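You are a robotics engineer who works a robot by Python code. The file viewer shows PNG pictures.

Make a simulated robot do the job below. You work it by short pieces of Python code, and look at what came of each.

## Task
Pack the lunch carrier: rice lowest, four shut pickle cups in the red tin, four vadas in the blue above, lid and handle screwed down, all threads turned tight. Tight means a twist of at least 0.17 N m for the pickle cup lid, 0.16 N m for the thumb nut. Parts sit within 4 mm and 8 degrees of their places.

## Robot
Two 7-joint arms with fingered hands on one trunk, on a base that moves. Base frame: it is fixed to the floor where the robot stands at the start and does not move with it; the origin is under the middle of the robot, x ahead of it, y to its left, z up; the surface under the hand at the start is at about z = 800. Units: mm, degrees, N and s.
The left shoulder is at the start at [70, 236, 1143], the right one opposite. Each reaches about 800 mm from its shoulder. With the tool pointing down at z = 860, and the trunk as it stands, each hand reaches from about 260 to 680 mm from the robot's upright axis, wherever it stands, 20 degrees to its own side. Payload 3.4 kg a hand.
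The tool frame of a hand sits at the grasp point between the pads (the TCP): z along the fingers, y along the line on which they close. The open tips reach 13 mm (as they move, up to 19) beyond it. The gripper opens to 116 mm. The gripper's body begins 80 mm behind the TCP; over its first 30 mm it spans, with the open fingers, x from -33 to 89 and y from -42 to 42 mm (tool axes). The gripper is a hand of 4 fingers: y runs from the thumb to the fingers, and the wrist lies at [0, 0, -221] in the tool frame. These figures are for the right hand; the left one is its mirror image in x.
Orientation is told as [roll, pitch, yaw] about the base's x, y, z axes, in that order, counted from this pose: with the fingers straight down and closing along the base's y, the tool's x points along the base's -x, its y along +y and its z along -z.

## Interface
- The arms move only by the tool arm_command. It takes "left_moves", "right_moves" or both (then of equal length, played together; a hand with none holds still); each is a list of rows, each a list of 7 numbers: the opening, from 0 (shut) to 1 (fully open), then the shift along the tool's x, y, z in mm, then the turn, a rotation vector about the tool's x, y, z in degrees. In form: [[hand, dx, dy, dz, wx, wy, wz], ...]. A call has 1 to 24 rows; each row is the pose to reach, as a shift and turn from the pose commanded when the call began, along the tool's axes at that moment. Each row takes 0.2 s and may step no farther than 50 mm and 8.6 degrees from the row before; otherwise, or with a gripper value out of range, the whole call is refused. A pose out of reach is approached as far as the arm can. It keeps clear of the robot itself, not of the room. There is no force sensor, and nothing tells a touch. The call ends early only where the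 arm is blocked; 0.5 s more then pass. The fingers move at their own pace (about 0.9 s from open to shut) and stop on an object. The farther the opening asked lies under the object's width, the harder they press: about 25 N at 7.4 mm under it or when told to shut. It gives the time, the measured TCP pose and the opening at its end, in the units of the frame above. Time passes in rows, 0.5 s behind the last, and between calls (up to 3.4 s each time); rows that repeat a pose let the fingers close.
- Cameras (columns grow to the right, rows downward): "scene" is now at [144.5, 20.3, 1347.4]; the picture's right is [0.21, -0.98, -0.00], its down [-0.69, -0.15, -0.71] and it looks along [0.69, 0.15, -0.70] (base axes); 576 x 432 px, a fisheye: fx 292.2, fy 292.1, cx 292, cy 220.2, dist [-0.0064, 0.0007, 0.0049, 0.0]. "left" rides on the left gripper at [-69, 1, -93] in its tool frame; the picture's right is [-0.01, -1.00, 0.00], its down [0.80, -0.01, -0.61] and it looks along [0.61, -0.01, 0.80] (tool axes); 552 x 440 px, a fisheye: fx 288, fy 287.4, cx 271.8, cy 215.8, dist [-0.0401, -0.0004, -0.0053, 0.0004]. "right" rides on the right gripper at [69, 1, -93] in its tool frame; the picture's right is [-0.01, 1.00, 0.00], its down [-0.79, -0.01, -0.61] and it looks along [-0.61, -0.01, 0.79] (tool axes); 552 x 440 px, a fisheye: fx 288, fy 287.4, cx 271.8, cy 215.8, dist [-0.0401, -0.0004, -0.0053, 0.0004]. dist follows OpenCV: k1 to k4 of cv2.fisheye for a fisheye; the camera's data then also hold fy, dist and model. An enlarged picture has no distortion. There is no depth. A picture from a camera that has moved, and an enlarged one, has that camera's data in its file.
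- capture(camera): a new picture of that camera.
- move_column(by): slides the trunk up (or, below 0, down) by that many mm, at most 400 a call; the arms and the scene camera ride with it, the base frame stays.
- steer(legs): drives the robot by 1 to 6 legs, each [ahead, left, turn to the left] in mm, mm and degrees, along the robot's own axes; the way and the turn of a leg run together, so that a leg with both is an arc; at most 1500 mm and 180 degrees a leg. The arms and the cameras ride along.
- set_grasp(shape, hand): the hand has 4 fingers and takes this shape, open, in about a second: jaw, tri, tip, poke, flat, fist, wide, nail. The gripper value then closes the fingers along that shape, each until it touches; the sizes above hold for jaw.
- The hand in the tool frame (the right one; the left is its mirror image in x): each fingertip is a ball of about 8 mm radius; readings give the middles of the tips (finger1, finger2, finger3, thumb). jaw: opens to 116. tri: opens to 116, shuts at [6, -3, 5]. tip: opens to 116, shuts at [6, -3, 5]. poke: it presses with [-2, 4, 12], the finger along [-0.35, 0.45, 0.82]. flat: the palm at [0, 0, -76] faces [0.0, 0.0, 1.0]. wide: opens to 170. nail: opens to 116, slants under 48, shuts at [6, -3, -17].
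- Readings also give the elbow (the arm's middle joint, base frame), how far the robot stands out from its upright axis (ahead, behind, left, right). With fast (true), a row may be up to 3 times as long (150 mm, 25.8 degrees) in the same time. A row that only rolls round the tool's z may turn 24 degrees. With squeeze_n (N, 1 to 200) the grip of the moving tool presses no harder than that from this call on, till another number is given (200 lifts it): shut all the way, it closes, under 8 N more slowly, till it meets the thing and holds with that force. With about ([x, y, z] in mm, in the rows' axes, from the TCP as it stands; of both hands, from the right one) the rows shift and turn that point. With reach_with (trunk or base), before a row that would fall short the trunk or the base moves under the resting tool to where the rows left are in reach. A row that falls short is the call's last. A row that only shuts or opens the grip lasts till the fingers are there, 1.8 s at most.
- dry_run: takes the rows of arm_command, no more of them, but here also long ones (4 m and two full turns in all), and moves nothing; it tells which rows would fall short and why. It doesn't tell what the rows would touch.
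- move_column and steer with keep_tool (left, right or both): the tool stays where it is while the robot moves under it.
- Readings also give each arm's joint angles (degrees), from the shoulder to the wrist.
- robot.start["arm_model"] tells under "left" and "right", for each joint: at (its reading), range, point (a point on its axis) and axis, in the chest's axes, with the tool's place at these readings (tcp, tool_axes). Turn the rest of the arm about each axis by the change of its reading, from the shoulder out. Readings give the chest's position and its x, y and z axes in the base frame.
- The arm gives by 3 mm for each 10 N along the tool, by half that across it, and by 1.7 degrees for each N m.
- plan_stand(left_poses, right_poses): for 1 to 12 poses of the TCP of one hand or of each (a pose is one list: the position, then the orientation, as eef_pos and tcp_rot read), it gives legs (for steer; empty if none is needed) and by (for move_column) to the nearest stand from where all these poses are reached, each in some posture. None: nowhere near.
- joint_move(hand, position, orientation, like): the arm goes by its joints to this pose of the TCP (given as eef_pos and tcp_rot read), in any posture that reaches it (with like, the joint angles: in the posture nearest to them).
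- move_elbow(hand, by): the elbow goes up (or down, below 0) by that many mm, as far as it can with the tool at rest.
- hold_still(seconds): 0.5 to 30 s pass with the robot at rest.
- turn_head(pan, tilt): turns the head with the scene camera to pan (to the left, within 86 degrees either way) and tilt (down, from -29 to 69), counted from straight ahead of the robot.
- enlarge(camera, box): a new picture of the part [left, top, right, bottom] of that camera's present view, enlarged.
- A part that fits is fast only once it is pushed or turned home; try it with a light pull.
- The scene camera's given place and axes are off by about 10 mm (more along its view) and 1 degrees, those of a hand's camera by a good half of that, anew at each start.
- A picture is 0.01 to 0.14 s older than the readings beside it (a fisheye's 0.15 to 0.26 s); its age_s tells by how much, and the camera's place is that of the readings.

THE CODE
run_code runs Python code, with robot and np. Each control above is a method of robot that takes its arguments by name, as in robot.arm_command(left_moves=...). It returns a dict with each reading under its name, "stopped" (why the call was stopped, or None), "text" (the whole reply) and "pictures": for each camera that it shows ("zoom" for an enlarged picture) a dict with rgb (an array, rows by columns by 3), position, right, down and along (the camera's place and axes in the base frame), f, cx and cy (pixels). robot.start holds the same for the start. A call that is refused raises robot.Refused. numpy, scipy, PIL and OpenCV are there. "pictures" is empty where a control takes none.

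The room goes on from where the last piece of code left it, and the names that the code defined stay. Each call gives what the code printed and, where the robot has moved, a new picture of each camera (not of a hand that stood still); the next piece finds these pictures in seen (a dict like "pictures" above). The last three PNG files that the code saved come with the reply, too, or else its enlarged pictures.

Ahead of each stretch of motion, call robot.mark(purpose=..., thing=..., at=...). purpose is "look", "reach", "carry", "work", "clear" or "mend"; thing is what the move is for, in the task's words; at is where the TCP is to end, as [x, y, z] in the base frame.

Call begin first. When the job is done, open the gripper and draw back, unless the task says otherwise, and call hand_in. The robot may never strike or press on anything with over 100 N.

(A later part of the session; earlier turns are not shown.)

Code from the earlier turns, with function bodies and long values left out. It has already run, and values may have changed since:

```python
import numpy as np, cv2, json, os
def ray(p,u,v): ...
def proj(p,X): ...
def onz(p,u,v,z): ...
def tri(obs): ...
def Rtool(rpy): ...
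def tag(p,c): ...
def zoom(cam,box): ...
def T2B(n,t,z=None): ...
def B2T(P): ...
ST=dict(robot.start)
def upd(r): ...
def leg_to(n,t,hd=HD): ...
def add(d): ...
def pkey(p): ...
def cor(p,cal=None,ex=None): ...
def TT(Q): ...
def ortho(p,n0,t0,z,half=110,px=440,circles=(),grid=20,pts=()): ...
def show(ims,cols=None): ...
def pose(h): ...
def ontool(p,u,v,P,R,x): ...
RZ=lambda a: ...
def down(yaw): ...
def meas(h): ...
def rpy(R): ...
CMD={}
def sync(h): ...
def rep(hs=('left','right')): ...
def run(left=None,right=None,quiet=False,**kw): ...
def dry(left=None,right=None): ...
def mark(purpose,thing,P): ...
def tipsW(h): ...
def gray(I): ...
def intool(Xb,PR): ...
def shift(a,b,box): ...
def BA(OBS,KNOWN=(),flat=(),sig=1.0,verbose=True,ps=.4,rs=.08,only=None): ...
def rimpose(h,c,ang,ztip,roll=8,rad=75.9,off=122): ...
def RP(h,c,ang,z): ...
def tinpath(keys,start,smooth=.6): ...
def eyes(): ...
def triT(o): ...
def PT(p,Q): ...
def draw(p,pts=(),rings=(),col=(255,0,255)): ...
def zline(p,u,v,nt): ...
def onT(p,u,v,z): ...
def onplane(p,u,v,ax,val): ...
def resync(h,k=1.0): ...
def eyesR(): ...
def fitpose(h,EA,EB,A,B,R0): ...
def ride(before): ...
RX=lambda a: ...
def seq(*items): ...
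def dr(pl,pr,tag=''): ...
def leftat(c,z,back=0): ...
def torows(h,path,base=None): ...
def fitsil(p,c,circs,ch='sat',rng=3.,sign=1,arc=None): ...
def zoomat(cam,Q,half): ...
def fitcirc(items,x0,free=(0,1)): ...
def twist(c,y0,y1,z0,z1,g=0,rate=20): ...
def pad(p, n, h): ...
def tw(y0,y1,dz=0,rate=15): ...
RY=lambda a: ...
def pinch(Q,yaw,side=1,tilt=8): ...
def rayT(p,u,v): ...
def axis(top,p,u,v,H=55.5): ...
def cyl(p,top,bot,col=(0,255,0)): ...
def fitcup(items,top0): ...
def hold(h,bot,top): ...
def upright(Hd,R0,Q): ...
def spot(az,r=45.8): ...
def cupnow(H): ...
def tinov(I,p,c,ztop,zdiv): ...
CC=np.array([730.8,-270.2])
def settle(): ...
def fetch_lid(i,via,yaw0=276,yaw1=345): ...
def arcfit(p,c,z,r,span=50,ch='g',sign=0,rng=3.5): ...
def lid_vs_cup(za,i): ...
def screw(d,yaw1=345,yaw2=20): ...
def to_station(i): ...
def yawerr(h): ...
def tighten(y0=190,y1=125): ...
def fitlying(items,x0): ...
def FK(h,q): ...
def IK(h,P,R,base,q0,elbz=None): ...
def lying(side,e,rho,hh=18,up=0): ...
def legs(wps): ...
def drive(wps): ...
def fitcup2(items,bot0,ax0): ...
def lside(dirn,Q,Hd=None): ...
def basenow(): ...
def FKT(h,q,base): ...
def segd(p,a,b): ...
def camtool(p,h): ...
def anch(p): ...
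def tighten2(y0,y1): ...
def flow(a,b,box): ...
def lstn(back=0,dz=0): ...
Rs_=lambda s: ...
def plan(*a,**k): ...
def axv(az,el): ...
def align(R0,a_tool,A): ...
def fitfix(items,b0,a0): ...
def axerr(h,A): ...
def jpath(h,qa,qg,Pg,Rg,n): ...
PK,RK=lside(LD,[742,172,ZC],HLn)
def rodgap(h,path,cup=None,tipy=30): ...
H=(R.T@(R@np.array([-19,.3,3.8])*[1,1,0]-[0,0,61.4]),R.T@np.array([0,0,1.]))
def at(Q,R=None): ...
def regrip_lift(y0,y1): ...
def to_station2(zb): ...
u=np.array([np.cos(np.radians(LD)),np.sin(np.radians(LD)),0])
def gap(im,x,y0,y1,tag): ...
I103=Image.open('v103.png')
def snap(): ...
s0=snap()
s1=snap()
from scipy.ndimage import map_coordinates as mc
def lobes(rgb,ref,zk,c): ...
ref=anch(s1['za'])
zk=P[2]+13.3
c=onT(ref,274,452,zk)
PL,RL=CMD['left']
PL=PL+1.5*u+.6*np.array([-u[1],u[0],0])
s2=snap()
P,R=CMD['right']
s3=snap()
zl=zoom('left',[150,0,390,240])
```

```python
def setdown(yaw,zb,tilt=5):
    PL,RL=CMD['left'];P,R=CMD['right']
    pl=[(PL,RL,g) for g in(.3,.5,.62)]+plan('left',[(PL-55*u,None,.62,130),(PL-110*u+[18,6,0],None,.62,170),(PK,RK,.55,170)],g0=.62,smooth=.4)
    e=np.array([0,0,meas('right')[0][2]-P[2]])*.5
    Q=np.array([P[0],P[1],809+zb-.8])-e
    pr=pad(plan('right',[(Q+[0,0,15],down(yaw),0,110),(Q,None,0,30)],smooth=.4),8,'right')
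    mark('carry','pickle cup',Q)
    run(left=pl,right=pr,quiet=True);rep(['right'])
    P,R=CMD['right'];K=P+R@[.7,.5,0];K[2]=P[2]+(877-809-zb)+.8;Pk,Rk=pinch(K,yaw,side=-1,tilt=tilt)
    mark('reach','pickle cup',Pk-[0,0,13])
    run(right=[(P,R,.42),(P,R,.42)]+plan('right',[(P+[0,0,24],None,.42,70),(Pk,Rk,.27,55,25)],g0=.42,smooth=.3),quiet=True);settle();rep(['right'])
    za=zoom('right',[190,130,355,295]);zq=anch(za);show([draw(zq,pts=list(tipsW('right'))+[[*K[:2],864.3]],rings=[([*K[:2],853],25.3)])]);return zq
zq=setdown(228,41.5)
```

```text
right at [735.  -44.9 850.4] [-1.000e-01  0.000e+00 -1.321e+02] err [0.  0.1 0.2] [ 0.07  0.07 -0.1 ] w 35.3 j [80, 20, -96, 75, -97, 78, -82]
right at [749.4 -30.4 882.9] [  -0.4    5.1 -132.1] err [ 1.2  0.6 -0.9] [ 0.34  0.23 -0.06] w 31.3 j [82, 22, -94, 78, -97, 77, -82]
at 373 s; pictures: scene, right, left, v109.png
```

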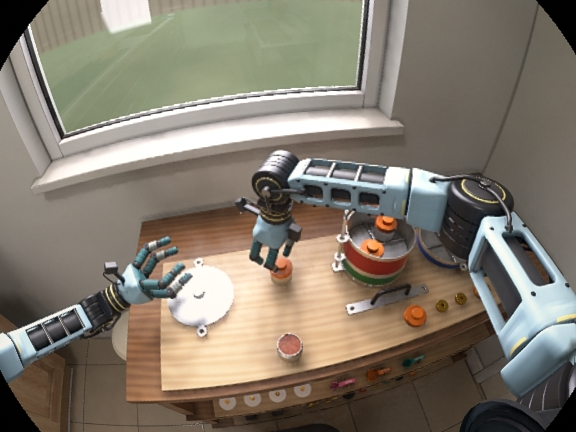

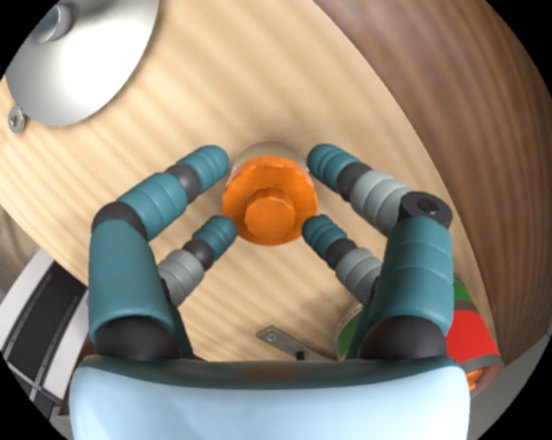

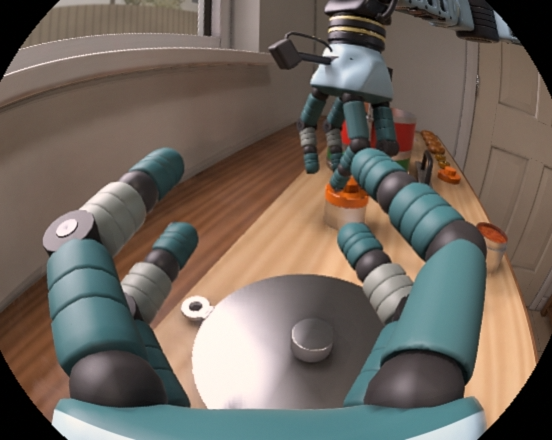

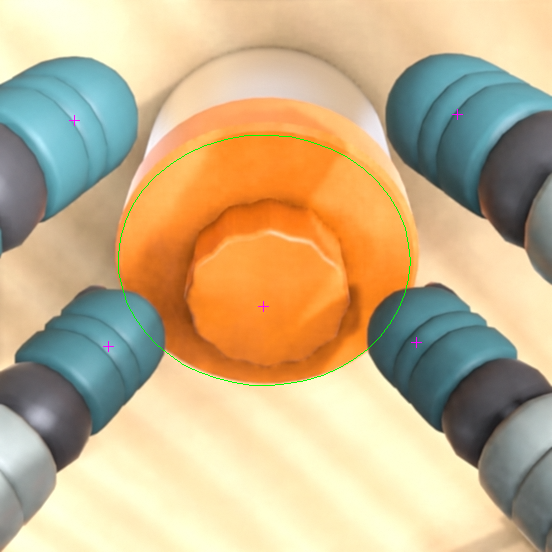

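```python
def knobgrip(zq,u_,v_):
    global H
    P,R=meas('right');k1=onT(zq,u_,v_,864.3);m=tipsW('right')[1:3].mean(0);d=k1-m;d[2]=0;d=d-R@[1.,.5,0]*[1,1,0];print('offset',d.round(1),'tips z',m[2])
    P,R=CMD['right'];Q=P+d;Q[2]=P[2]-(m[2]-865)-2.2
    mark('reach','pickle cup',Q)
    run(right=plan('right',[(Q+[0,0,8],None,.235,30),(Q,None,.235,20)],smooth=.3)+[(Q,R,g) for g in(.235,.1,.1,.1)]);print(ST['right_fingertips'])
    zc=meas('right')[0][2];H=(R.T@(R@np.array([-19,.3,3.8])*[1,1,0]-[0,0,zc-809]),R.T@np.array([0,0,1.]))
    zl0=zoomat('left',[*k1[:2],860],45);za0=zoom('right',[190,130,355,295])
    mark('carry','pickle cup',Q+[0,0,14])
    run(right=plan('right',[(Q+[0,0,14],None,.1,30)],smooth=.3));print(ST['right_fingertips'])
    za=zoom('right',[190,130,355,295]);zl=zoomat('left',[*k1[:2],860],45);show([zl0['rgb'],zl['rgb'],za0['rgb'],za['rgb']],2)
knobgrip(zq,268,299)
```

```text
offset [-0.4 -1.   0. ] tips z 877.0
right at [747.8 -32.8 872.9] [-1.000e-01  4.700e+00 -1.321e+02] err [-0.1 -0.8  3.3] [-0.16  0.27 -0.09] w 10.6 j [81, 21, -94, 76, -97, 76, -82]
[[18.4, 14.4, 4.9], [-19.0, 20.1, 5.8], [-18.7, -18.4, 6.1], [17.6, -13.7, 5.2]]
right at [747.5 -32.  881.6] [  -0.4    5.  -132.1] err [-0.3  0.1 -2. ] [ 0.27  0.3  -0.07] w 10.5 j [82, 22, -94, 78, -97, 77, -82]
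[[18.4, 14.4, 4.9], [-18.6, 16.3, 6.8], [-18.7, -18.4, 6.1], [17.6, -13.7, 5.2]]
at 378 s; pictures: scene, right, v110.png
```

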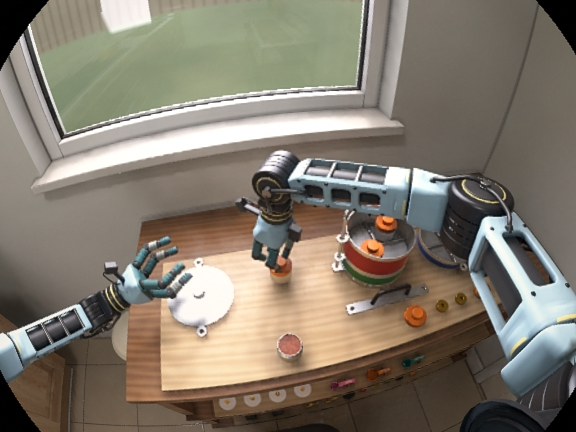

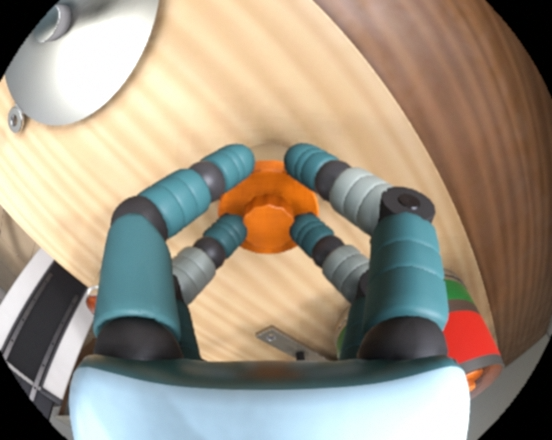

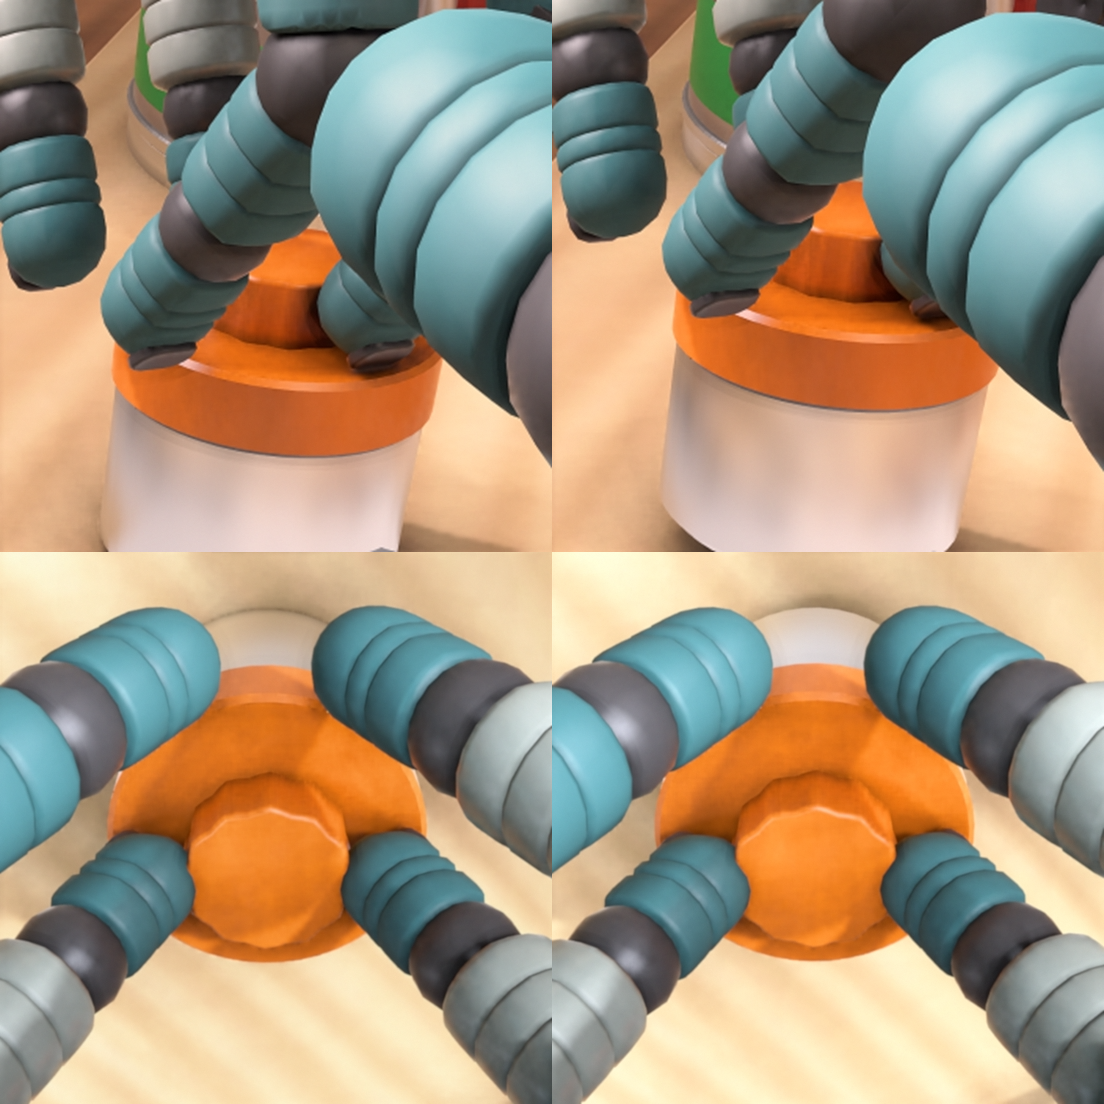

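```python
def carry(az,via):
    S=spot(az);iw=(CC-S)/45.8;resync('right',.5)
    pr=plan('right',[(at(v),None,None,sp) for v,sp in via]+[(at([*(S+1.5*iw),938]),None,None,80)],smooth=.6)
    g=rodgap('right',pr,H,tipy=21);print(g);r=dry(right=pr)
    if g[0]<15 or 'every row' not in r['text']: return
    mark('carry','pickle cup',at([*S,866.3]))
    run(right=pr,quiet=True);settle();rep(['right']);print(ST['right_fingertips'])
    t_,b_=cupnow(H);print(t_.round(1),b_.round(1),S)
    zs=zoomat('scene',[*CC,940],105);za=zoom('right',[130,0,410,280])
    show([cyl(zs,t_,b_),za['rgb']]);return anch(za)
zq=carry(225,[([708,-55,862],90),([648,-125,940],150),([645,-215,946],160),([680,-285,944],140)])
```

```text
(np.float64(28.2), 'row', 17, 'R', 'part', [-19, 34, -15])
18 rows; every row is in reach
right fingertips at the last pose, as now bent (base frame): [[787.0, -13.0, 997.0], [776.0, -49.0, 993.0], [744.0, -36.0, 993.0], [762.0, -4.0, 997.0]]
right at [ 709.6 -288.2 1000.8] [  -0.4    5.  -132.1] err [-2.2 -0.5 -1.1] [ 0.27  0.3  -0.07] w 11.0 j [90, 64, -85, 97, -88, 90, -106]
[[18.4, 14.4, 4.9], [-18.6, 16.7, 4.8], [-19.7, -16.4, 4.9], [17.6, -13.7, 5.2]]
[ 697.4 -302.1  992.4] [ 697.1 -301.9  936.9] [ 698.58452261 -302.7546159 ]
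at 382 s; pictures: scene, right, v111.png
```

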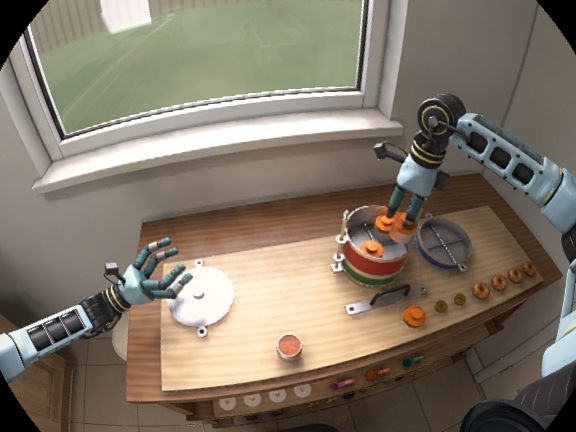

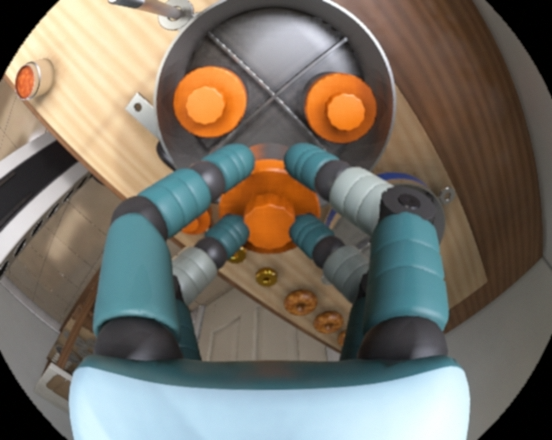

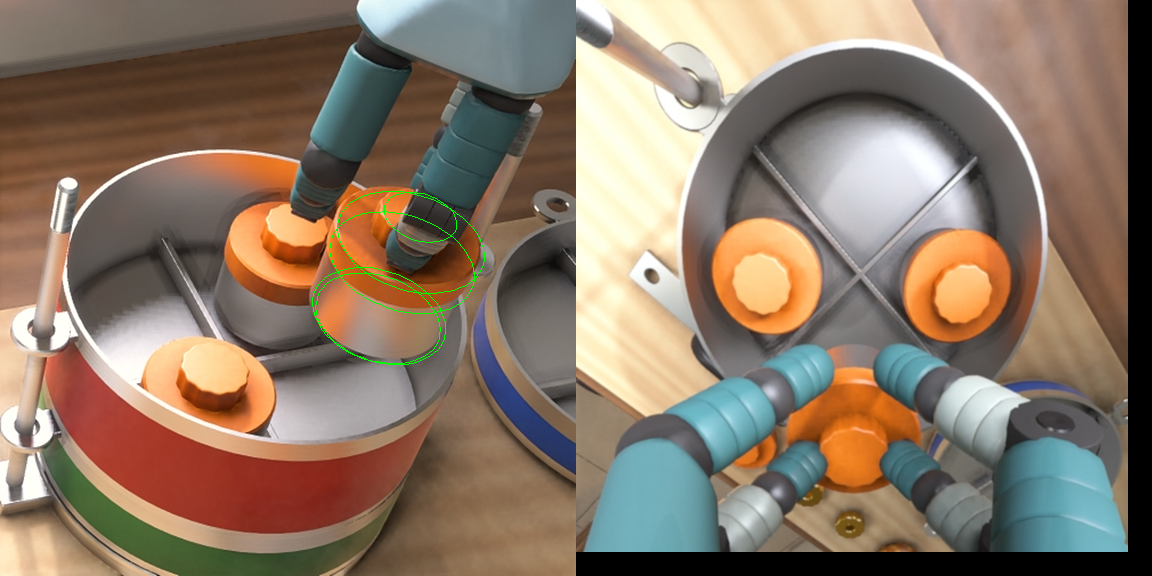

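```python
def lower(zq,az,cross,knob,others=()):
    t_,b_=cupnow(H);cx=onT(zq,*cross,876.5);kn=onT(zq,*knob,t_[2]);d=(spot(az)-CC)-(kn-cx)[:2];print('cross',cx,'knob',kn,'model',t_.round(1),'d',d.round(1),'model d',(spot(az)-t_[:2]).round(1))
    for o in others: print('other',(onT(zq,*o,921.7)-cx)[:2].round(1))
    d=(d+(spot(az)-t_[:2]))/2;P,R=CMD['right'];iw=(CC-spot(az))/45.8
    pr=plan('right',[(P+[*(d+1.*iw),-8],None,None,30),(P+[*(d+.8*iw),-35],None,None,60),(P+[*d,871.5-b_[2]],None,None,50)],smooth=.4);g=rodgap('right',pr,H,tipy=21);print(g)
    if g[0]<5: return
    run(right=pr,quiet=True);settle();rep(['right']);t_,b_=cupnow(H);print(t_.round(1),b_.round(1),spot(az))
    zs=zoomat('scene',[*CC,920],105);za=zoom('right',[130,0,410,280]);show([cyl(zs,t_,b_),za['rgb']]);return anch(za)
zq=lower(zq,225,(286,276),(279,452),[(185,283),(386,293)])
```

```text
cross [ 731.6 -270.6  876.5] knob [ 701.1 -298.1  992.4] model [ 697.4 -302.1  992.4] d [-1.7 -5.1] model d [ 1.2 -0.6]
other [-31.6  34.1]
other [ 32.9 -30.9]
(np.float64(9.6), 'row', 8, 'R', 'part', [-19, 47, -36])
right at [ 709.3 -291.2  935.1] [  -0.4    5.  -132.1] err [-2.3 -0.7 -1.4] [ 0.27  0.3  -0.07] w 11.0 j [83, 64, -88, 97, -92, 82, -107]
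[ 697.  -305.2  926.7] [ 696.7 -304.9  871.2] [ 698.58452261 -302.7546159 ]
at 385 s; pictures: scene, right, v112.png
```

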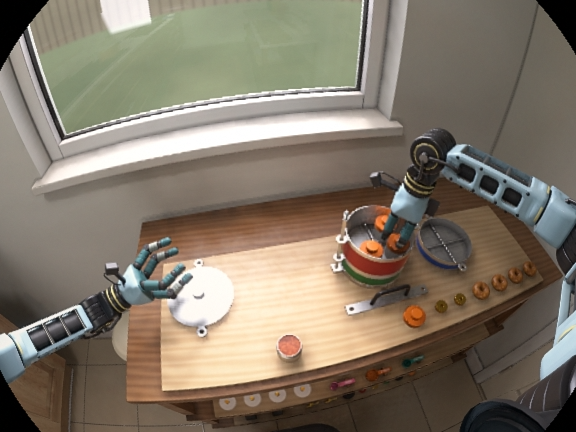

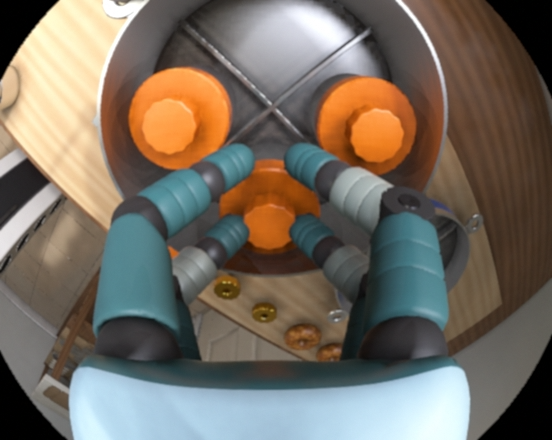

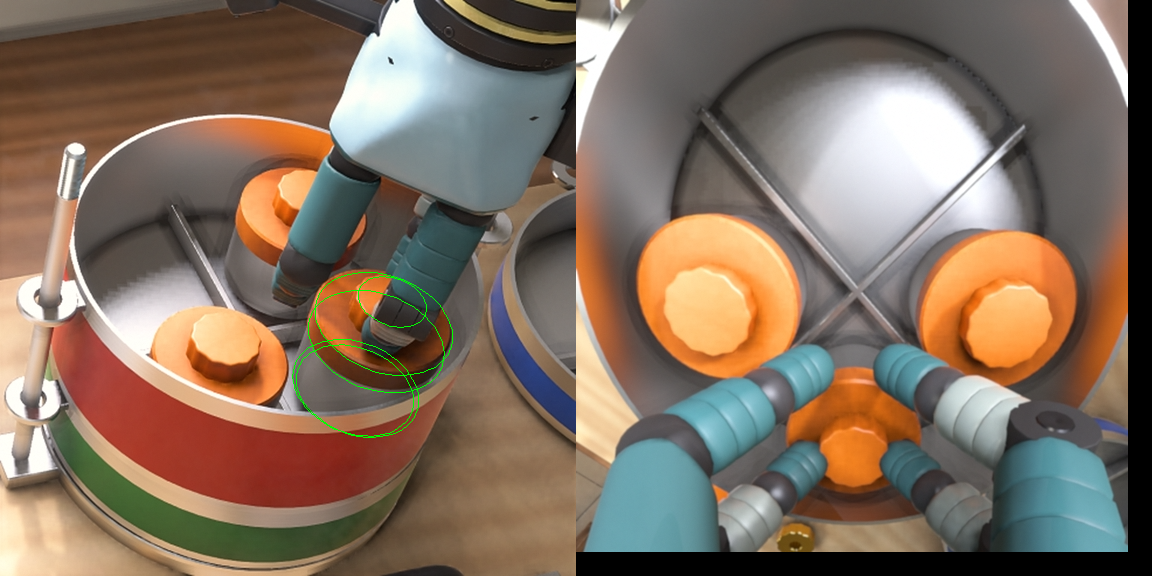

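```python
def check(zq,az,cross,knob,others):
    t_,b_=cupnow(H);cx=onT(zq,*cross,876.5);kn=onT(zq,*knob,t_[2]);d=(spot(az)-CC)-(kn-cx)[:2];print('cross',cx,'knob',kn,'d',d.round(1))
    o=[onT(zq,*o,921.7) for o in others];print('others',[(q-cx)[:2].round(1) for q in o],'mid of others - cross',((o[0]+o[1])/2-cx)[:2].round(1));T=tipsW('right');print('free tips',T[[0,3]]);return d
d=check(zq,225,(282,292),(279,452),[(132,312),(433,325)])
```

```text
cross [ 731.9 -269.2  876.5] knob [ 700.8 -301.3  926.7] d [-1.1 -0.5]
others [array([-31.7,  32.6]), array([ 33.2, -32. ])] mid of others - cross [0.8 0.3]
free tips [[ 732.5 -286.9  931.7]
 [ 711.1 -268.7  931.5]]
at 385 s; pictures: none, as the robot has not moved
```

```python
def release(d):
    P,R=CMD['right'];Q=P+[*d,865.7-cupnow(H)[1][2]]
    mark('carry','pickle cup',Q)
    run(right=plan('right',[(Q,None,None,25)],smooth=.3)+[(Q,R,.1)])
    mark('clear','pickle cup',Q+[0,0,40])
    run(right=[(Q,R,.2),(Q,R,.245),(Q,R,.245)]+plan('right',[(Q+[0,0,12],None,.245,40),(Q+[0,0,40],None,.245,100)],g0=.245,smooth=.3))
    za=zoom('right',[130,0,410,280]);zs=zoomat('scene',[*CC,920],105);show([za['rgb'],zs['rgb']]);return anch(za)
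zq=release([-.7,-.3])
```

```text
right at [ 709.8 -291.2  928.8] [  -0.4    5.  -132.1] err [-1.1 -0.4 -2.2] [ 0.27  0.3  -0.07] w 11.0 j [82, 64, -88, 96, -92, 81, -107]
right at [ 709.2 -291.3  968.4] [  -0.4    5.  -132.1] err [-1.7 -0.5 -2.6] [ 0.27  0.3  -0.07] w 26.4 j [89, 65, -89, 97, -89, 85, -107]
at 388 s; pictures: scene, right, v113.png
```

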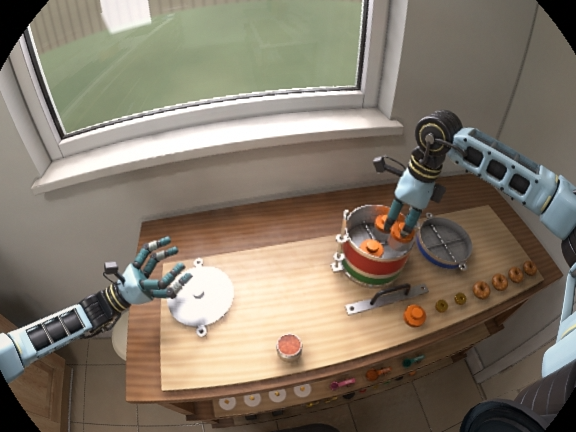

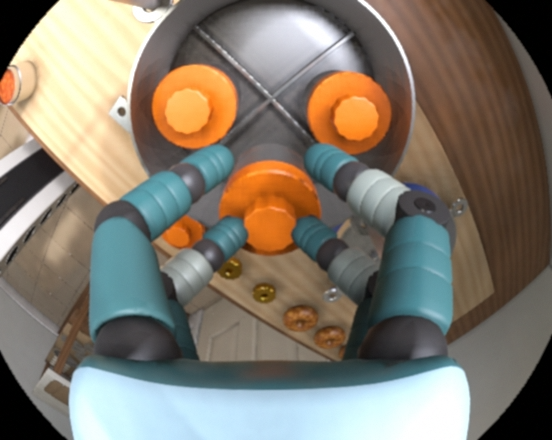

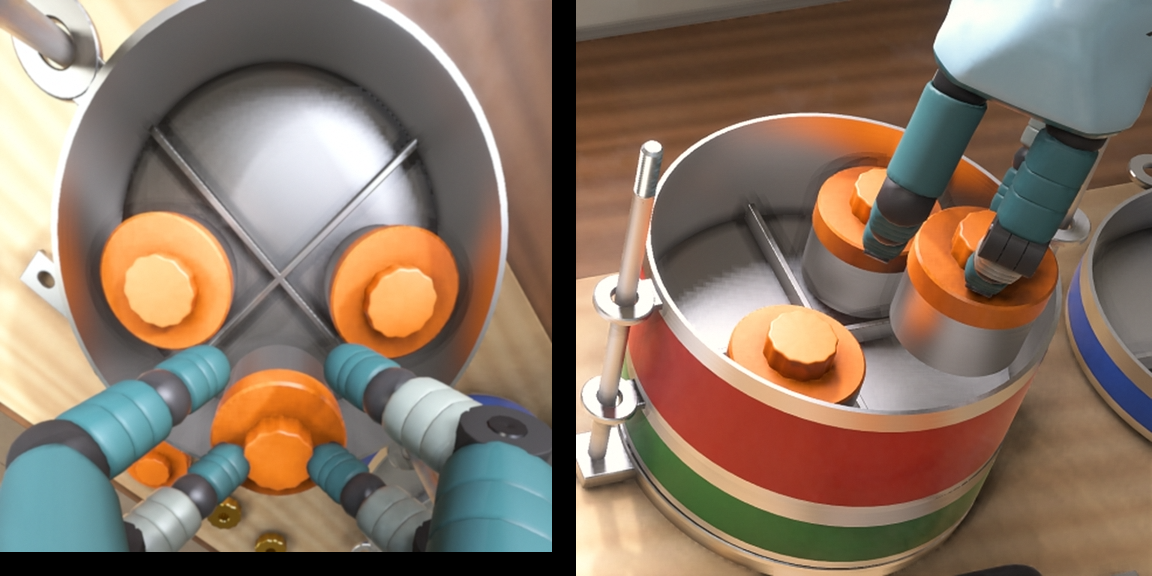

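```python
P,R=CMD['right'];Q=P-[0,0,40]
mark('mend','pickle cup',Q)
run(right=[(P,R,.1)]+plan('right',[(Q+[0,0,8],None,.1,60),(Q,None,.1,25)],g0=.1,smooth=.3))
run(right=[(Q,R,.22),(Q,R,.29),(Q,R,.29)]);print(ST['right_fingertips'],tipsW('right'))
za=zoom('right',[150,60,390,300]);show([za['rgb']])
```

```text
right at [ 709.1 -291.1  935.3] [   0.     4.9 -132.2] err [-1.8 -0.3  4.3] [-0.07  0.07 -0.2 ] w 11.9 j [85, 64, -90, 96, -91, 81, -107]
right at [ 709.4 -292.3  930. ] [  -0.3    4.9 -132.1] err [-1.5 -1.5 -1. ] [ 0.13  0.29 -0.07] w 34.2 j [85, 64, -90, 97, -91, 80, -107]
[[19.5, 24.1, 4.7], [-19.3, 32.1, 5.7], [-19.2, -25.5, 5.4], [18.3, -24.5, 5.6]] [[ 740.6 -293.8  926.9]
 [ 720.6 -327.7  922.5]
 [ 677.9 -289.1  923.1]
 [ 703.7 -262.   926.1]]
at 393 s; pictures: scene, right, v114.png
```

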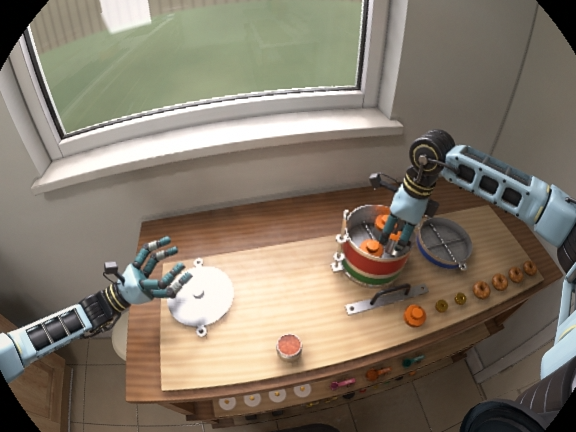

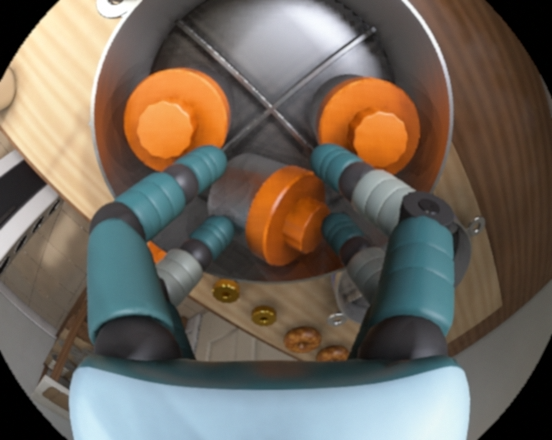

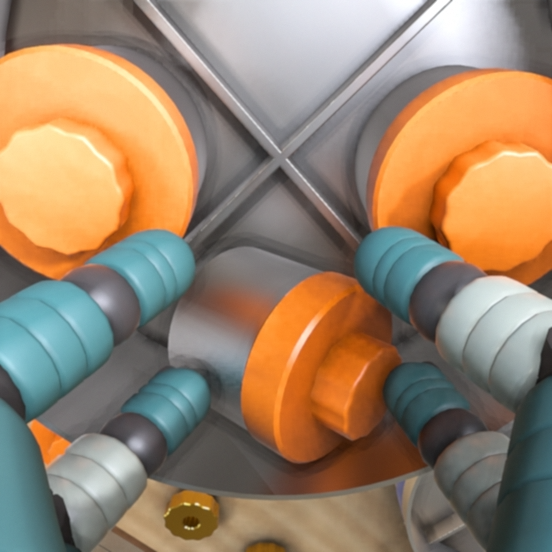

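```python
zq=anch(za);zs=zoomat('scene',[700,-305,905],60);zl=zoomat('left',[700,-305,930],70)
sides=[]
its=[(zq,[(243,390),(262,325),(300,280),(265,445)],32,26,1),(zq,[(272,400),(300,335),(345,285),(300,462)],44,25.2,0),(zq,[(345,425),(352,385),(385,345),(398,370)],55.3,12.3,0),(zq,[(168,350),(185,295),(225,252)],1.5,25,0)]
a0=axv(318,40);b3,ax3,e=fitcup2(its,np.array([690,-293,882.]),a0);print(b3.round(1),ax3.round(3),np.degrees(np.arccos(ax3[2])),np.degrees(np.arctan2(ax3[1],ax3[0])),e,'top',(b3+55.5*ax3).round(1))
show([cyl(zq,b3+55.5*ax3,b3),cyl(zs,b3+55.5*ax3,b3),zs['rgb']])
```

```text
[ 684.8 -296.6  880.6] [ 0.558 -0.475  0.68 ] 47.117869557559565 -40.39859455800888 [-3.9 -3.7 -1.3  1.3  4.5 -0.6  3.7  1.9  1.2 -0.5  1.5 -1.2  0.4 -2.1
  2.8] top [ 715.7 -323.   918.4]
at 393 s; pictures: v115.png
```

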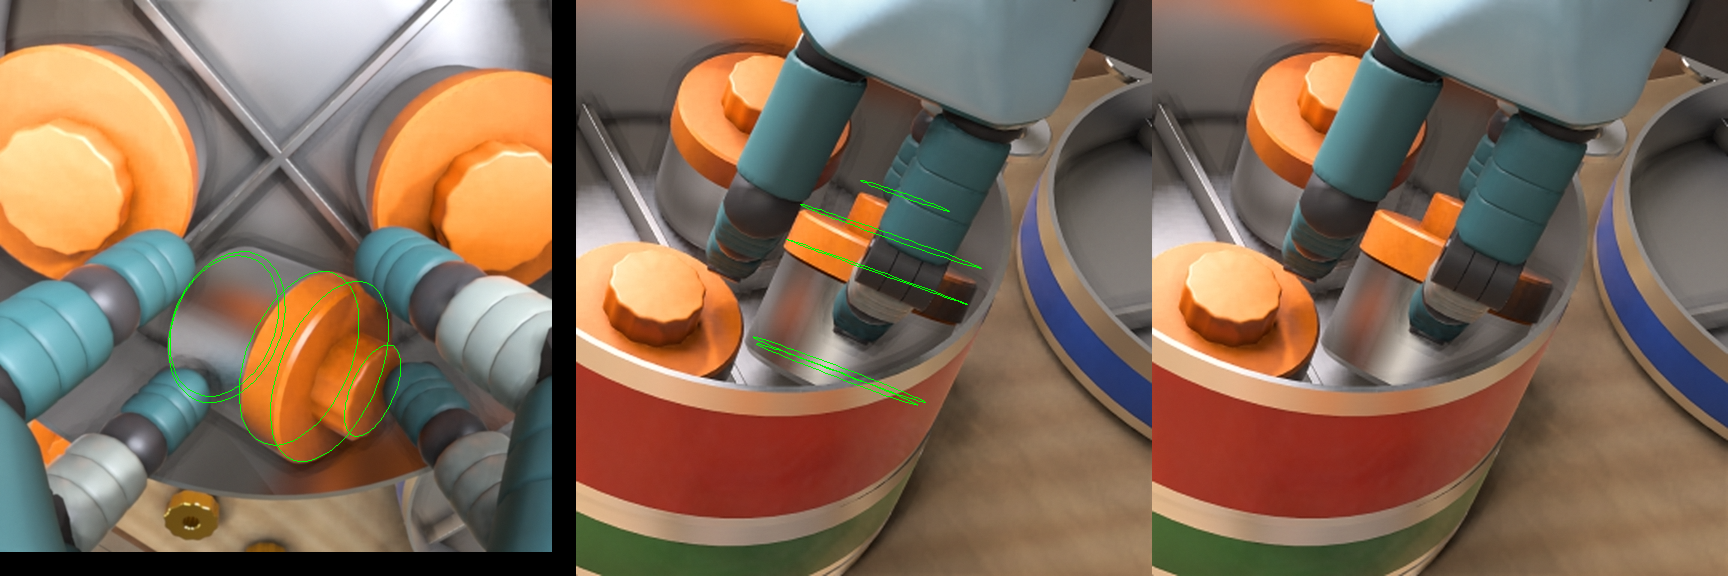

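```python
P,R=CMD['right'];s_=axv(140,0)
mark('mend','pickle cup',P+s_*12+[0,0,10])
run(right=plan('right',[(P+s_*5+[0,0,4],None,.29,10),(P+s_*12+[0,0,10],None,.29,12)],smooth=.3));print(ST['right_fingertips'],tipsW('right'))
za=zoom('right',[150,60,390,300]);zs=zoomat('scene',[700,-305,905],60);show([za['rgb'],zs['rgb']])
```

```text
right at [ 701.5 -283.8  940. ] [  -0.4    5.  -132.1] err [-0.3 -0.7 -1. ] [ 0.27  0.3  -0.07] w 33.3 j [85, 66, -90, 100, -91, 82, -105]
[[19.5, 24.1, 4.7], [-19.2, 25.2, 5.4], [-19.2, -24.1, 3.8], [18.3, -24.5, 5.6]] [[ 732.6 -285.2  936.8]
 [ 707.6 -314.5  932.8]
 [ 670.9 -281.5  934.7]
 [ 695.8 -253.4  936.2]]
at 396 s; pictures: scene, right, v116.png
```

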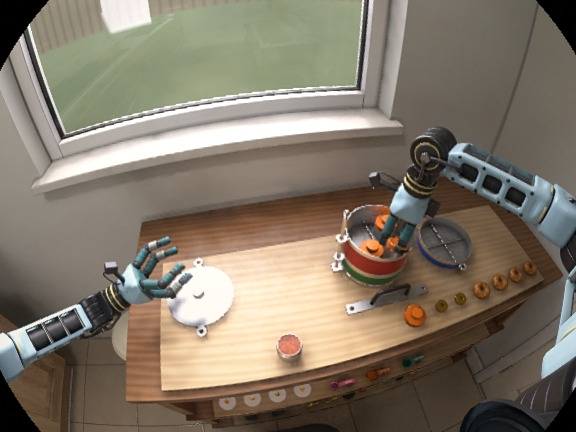

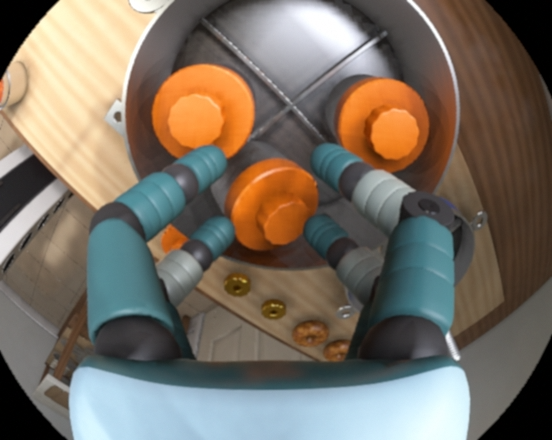

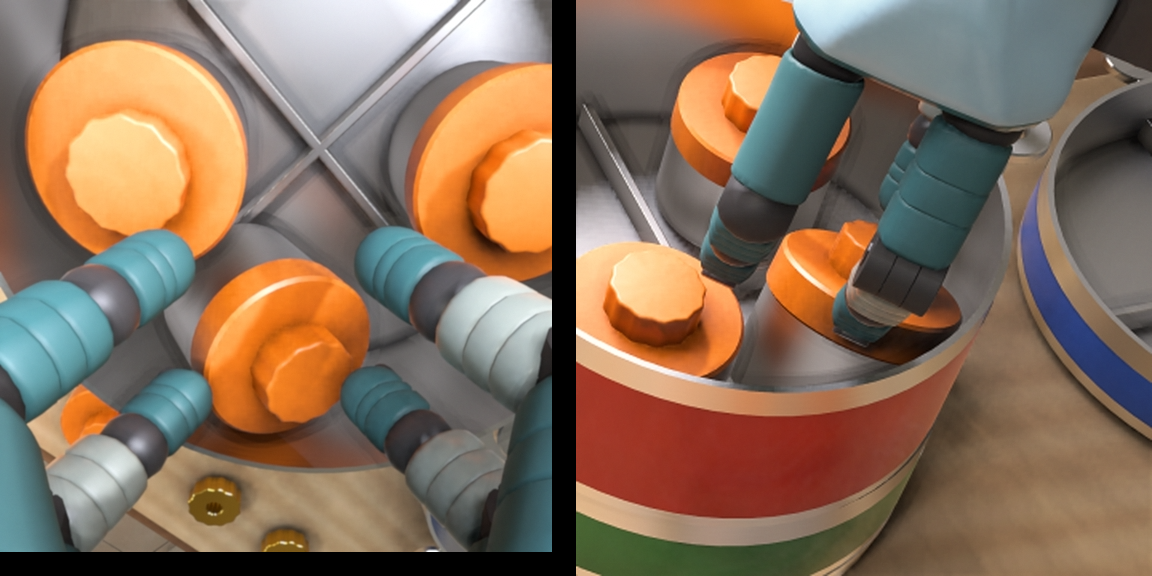

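```python
zq=anch(za)
its=[(zq,[(192,350),(215,295),(280,258)],32,26,1),(zq,[(207,370),(235,315),(310,279),(368,325),(260,433)],44,25.2,0),(zq,[(265,390),(290,355),(330,341),(300,423)],55.3,12.3,0),(zq,[(200,250),(240,223)],1.5,25,0)]
b3,ax3,e=fitcup2(its,np.array([684,-294,878.]),axv(318,62));print(b3.round(1),ax3.round(3),np.degrees(np.arccos(ax3[2])),np.degrees(np.arctan2(ax3[1],ax3[0])),e,'top',(b3+55.5*ax3).round(1))
print('cross',onT(zq,322,150,876.5))
show([cyl(zq,b3+55.5*ax3,b3),cyl(zs,b3+55.5*ax3,b3)])
```

```text
[ 681.6 -288.   873.3] [ 0.249 -0.28   0.927] 21.98968369293684 -48.31668702586639 [ 0.2  0.   1.2 -0.4 -2.  -0.3 -2.8  0.7  1.9 -0.6  3.4  2.3 -3.5  3.7] top [ 695.4 -303.6  924.8]
cross [ 732.4 -269.7  876.5]
at 396 s; pictures: v117.png
```

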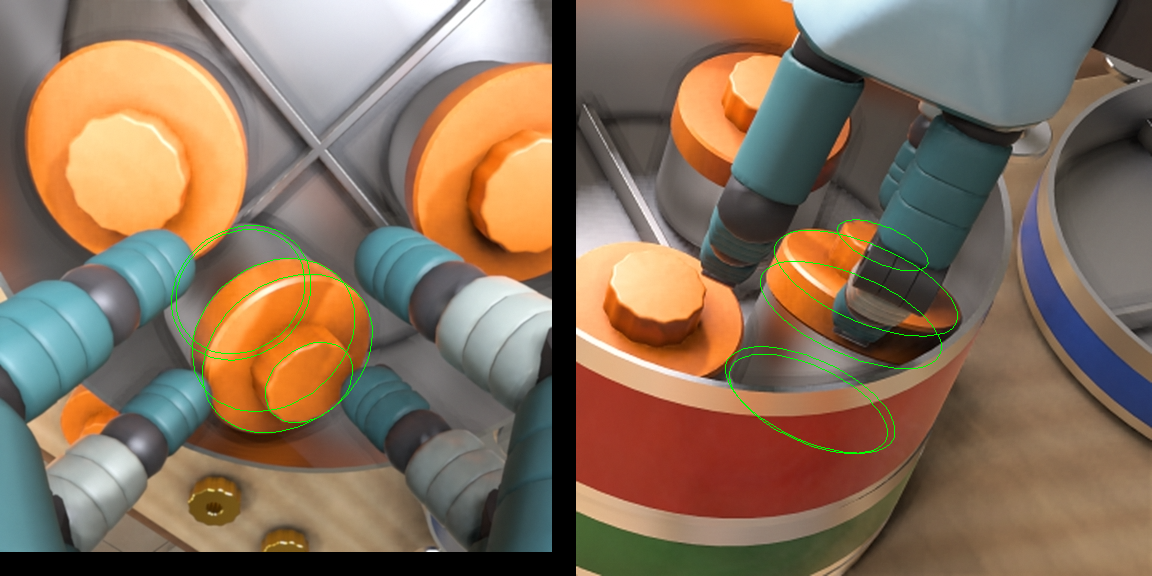

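```python
def handsph(h,yp,yf=None,side=-1):
    sx=1 if h=='right' else -1;S=[]
    for x in(-19,19):
        y=yp if x*side>0 or yf is None else yf
        for s in(-1,1):
            pts=[(y,4.7,8.3),(y+7,-8.5,9.5),(y+14,-22,10),(y+21,-34,10.5),(y+27,-46,12),((y+27+30)/2,-64,12.5),(30,-82,13)]
            S+=[((x,s*a,b),r) for a,b,r in pts]+[((x+dx,s*(y+1),13.5),1.5) for dx in(-4,4)]+[((x+dx,s*(y+8),7),1.5) for dx in(-4,4)]
    S+=[((x,y,-100),20) for x in(-14,14) for y in(-22,0,22)]+[((0,0,-150),40),((72*sx,0,-93),27),((50*sx,0,-120),12)]+[((-48*sx,y,z),13) for y in(-6,6) for z in(-115,-130)]
    return np.array([s[0] for s in S],float),np.array([s[1] for s in S],float)
def dcyl(W,c,r,z0,z1):
    dr_=np.linalg.norm(W[:,:2]-c,axis=1)-r;dz=np.maximum(W[:,2]-z1,z0-W[:,2]);return np.where((dr_<0)&(dz<0),np.maximum(dr_,dz),np.hypot(np.maximum(dr_,0),np.maximum(dz,0)))
def dwall(W,c,r0,r1,z1):
    rr=np.linalg.norm(W[:,:2]-c,axis=1);dr_=np.maximum(r0-rr,rr-r1);dz=W[:,2]-z1;return np.where((dr_<0)&(dz<0),np.maximum(dr_,dz),np.hypot(np.maximum(dr_,0),np.maximum(dz,0)))
OTH=[np.array([699.3,-237.3]),np.array([764.,-302.3])]
def gaps(P,R,yp,yf=None,side=-1,h='right'):
    C_,rad=handsph(h,yp,yf,side);W=P+C_@R.T;o={'wall':dwall(W,CC,77,79.3,927.5),'rodL':dcyl(W,[731.4,-178],4,810,1004),'rodR':dcyl(W,[732.3,-363.9],4,810,1004)}
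    for i,c in enumerate(OTH): o['cup%d'%i]=np.minimum(dcyl(W,c,26,866,910.3),dcyl(W,c,12.7,866,921.8))
    return {k:round(float((v-rad).min()),1) for k,v in o.items()}
b4=b3+[0,0,2];top4=b4+55.5*ax3
def tiltpinch(top,ax,yaw,beta,up=0):
    R=align(down(yaw),np.array([0,0,-1.]),ax)@RY(beta);return top+ax*(up-1.5)-R@np.array([-19,0,4.7]),R
print('known good',gaps(*pinch([*spot(225),920.3],228,-1,5),25))
for yaw in(228,240,250,260,270,280):
    for beta in(5,0,-6):
        P_,R_=tiltpinch(top4,ax3,yaw,beta);g1=gaps(P_,R_,22.5);g2=gaps(P_,R_,21,7);print(yaw,beta,{k:min(g1[k],g2[k]) for k in g1})
```

```text
known good {'wall': 10.4, 'rodL': 40.0, 'rodR': 7.2, 'cup0': -1.6, 'cup1': 1.2}
228 5 {'wall': 5.1, 'rodL': 75.6, 'rodR': -5.1, 'cup0': 10.2, 'cup1': 2.3}
228 0 {'wall': 6.7, 'rodL': 68.9, 'rodR': 1.6, 'cup0': 7.0, 'cup1': 0.4}
228 -6 {'wall': 8.6, 'rodL': 61.7, 'rodR': 8.1, 'cup0': 4.1, 'cup1': -2.2}
240 5 {'wall': 10.1, 'rodL': 64.4, 'rodR': -2.1, 'cup0': 11.8, 'cup1': 8.2}
240 0 {'wall': 10.1, 'rodL': 55.1, 'rodR': 6.1, 'cup0': 8.5, 'cup1': 6.3}
240 -6 {'wall': 10.3, 'rodL': 44.7, 'rodR': 16.3, 'cup0': 5.4, 'cup1': 5.2}
250 5 {'wall': 6.7, 'rodL': 57.9, 'rodR': 1.1, 'cup0': 12.4, 'cup1': 13.8}
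250 0 {'wall': 6.8, 'rodL': 47.0, 'rodR': 9.9, 'cup0': 9.9, 'cup1': 12.6}
250 -6 {'wall': 6.9, 'rodL': 34.3, 'rodR': 17.9, 'cup0': 7.4, 'cup1': 11.8}
260 5 {'wall': 3.6, 'rodL': 55.1, 'rodR': 4.8, 'cup0': 13.8, 'cup1': 13.1}
260 0 {'wall': 3.7, 'rodL': 43.5, 'rodR': 11.2, 'cup0': 11.3, 'cup1': 13.0}
260 -6 {'wall': 3.9, 'rodL': 29.6, 'rodR': 16.9, 'cup0': 8.5, 'cup1': 13.0}
270 5 {'wall': 0.9, 'rodL': 56.4, 'rodR': 5.2, 'cup0': 12.5, 'cup1': 13.2}
270 0 {'wall': 1.1, 'rodL': 45.2, 'rodR': 9.8, 'cup0': 10.0, 'cup1': 13.4}
270 -6 {'wall': 1.3, 'rodL': 31.9, 'rodR': 16.4, 'cup0': 7.1, 'cup1': 13.4}
280 5 {'wall': -1.3, 'rodL': 61.7, 'rodR': 3.4, 'cup0': 11.2, 'cup1': 13.4}
280 0 {'wall': -1.0, 'rodL': 51.7, 'rodR': 9.0, 'cup0': 8.6, 'cup1': 13.4}
280 -6 {'wall': -0.7, 'rodL': 40.4, 'rodR': 16.5, 'cup0': 7.2, 'cup1': 13.4}
at 396 s; pictures: none, as the robot has not moved
```

```python
Ph,Rh=tiltpinch(top4,ax3,245,0,up=17);P,R=CMD['right']
pr=plan('right',[(P+[0,0,13],None,.29,25),(Ph,Rh,.26,30,20)],smooth=.4)
print([min(gaps(p,r,24).values()) for p,r,g in pr]);dry(right=pr)
mark('mend','pickle cup',Ph-17*ax3)
run(right=pr,quiet=True);settle();rep(['right'])
za=zoom('right',[170,90,370,290]);zs=zoomat('scene',[695,-300,910],55);zq=anch(za)
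show([cyl(zq,top4,b4),za['rgb'],cyl(zs,top4,b4)])
```

```text
[7.5, 11.0, 14.0, 13.6, 11.6, 10.2, 9.9, 9.6, 9.4, 10.1, 9.3, 9.3]
12 rows; every row is in reach
right fingertips at the last pose, as now bent (base frame): [[790.0, -13.0, 937.0], [786.0, -50.0, 931.0], [739.0, -47.0, 949.0], [743.0, -11.0, 954.0]]
right at [ 708.9 -293.6  948. ] [ -20.5    8.6 -117.1] err [ 0.1 -1.1 -0.3] [ 0.14  0.1  -0.54] w 30.8 j [83, 54, -86, 71, -73, 96, -138]
at 399 s; pictures: scene, right, v118.png
```

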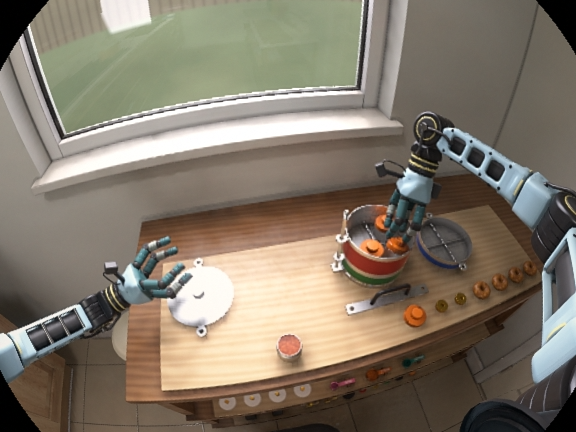

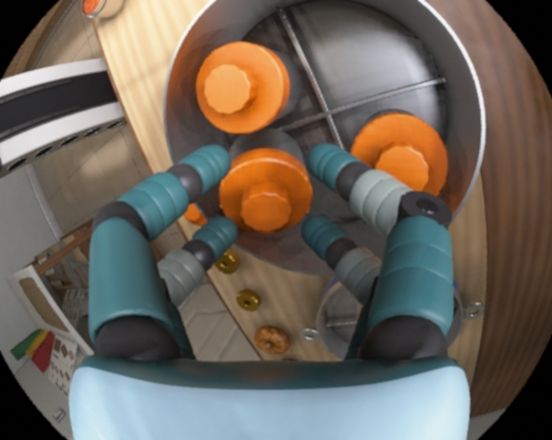

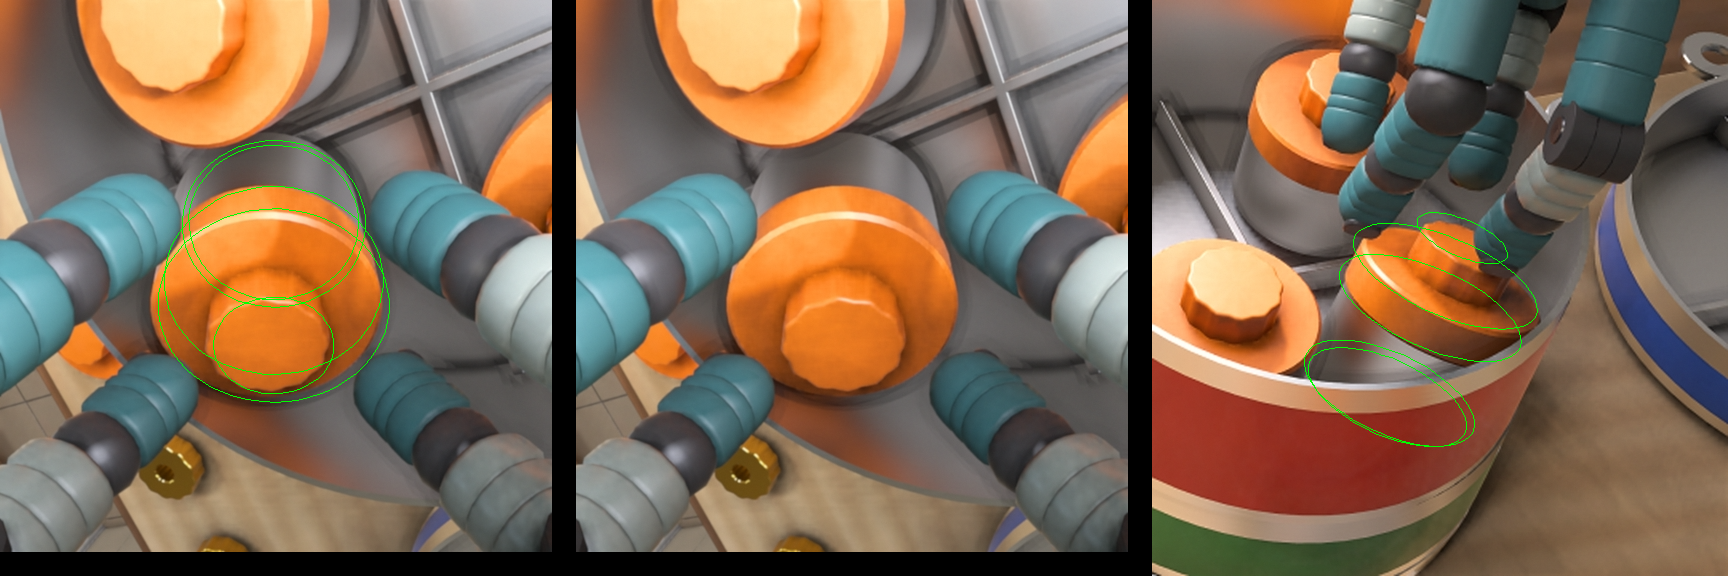

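```python
its=[(zq,[(266,297),(206,343),(329,343),(267,390)],55.3,12.5,0),(zq,[(266,218),(155,300),(378,305)],44,25.1,0),(zq,[(266,185),(200,205),(335,203)],32,25.8,1),(zq,[(268,131),(205,156),(330,152)],1.5,24.8,1)]
b5,ax5,e=fitcup2(its,b4,ax3);P,R=meas('right');inf=lambda b,a:print(b.round(1),'tilt %.1f az %.1f'%(np.degrees(np.arccos(a[2])),np.degrees(np.arctan2(a[1],a[0]))),'top',(b+55.5*a).round(1),'low',round(b[2]-23.5*np.hypot(*a[:2]),1),'top in tool',(R.T@(b+55.5*a-P)).round(1),'axis',(R.T@a).round(3))
inf(b5,ax5);print(e)
its2=[(zs,[(225,270),(300,312),(370,331)],43.5,25.6,0),(zs,[(205,295),(270,345),(335,361)],32,25.8,0),(zs,[(275,230),(310,222)],55.3,12.5,0)]
b6,ax6,e=fitcup2(its+its2,b4,ax3);inf(b6,ax6);print(e)
print('cross',onT(zq,428,90,876.5))
show([cyl(zq,b6+55.5*ax6,b6),cyl(zs,b6+55.5*ax6,b6)])
```

```text
[ 682.  -284.9  875.8] tilt 23.0 az -56.5 top [ 694.  -303.1  926.8] low 866.6 top in tool [-18.3  -1.9  20.6] axis [-0.052 -0.009 -0.999]
[ 2.1  2.1  3.1  0.1 -2.6  0.6 -1.9 -0.2 -0.7  1.1  0.7 -0.7  0.1]
[ 681.9 -284.3  877.2] tilt 24.2 az -56.2 top [ 694.6 -303.3  927.8] low 867.6 top in tool [-18.   -1.6  19.5] axis [-0.061  0.01  -0.998]
[ 4.6  3.   1.7 -2.1 -1.  -0.2 -2.5  0.6 -0.3  1.5 -0.  -3.2  1.  -0.1
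 -3.8  4.9 -4.9 -0.4 -1.  -2.  -2.3]
cross [ 732.4 -269.6  876.5]
at 399 s; pictures: v119.png
```

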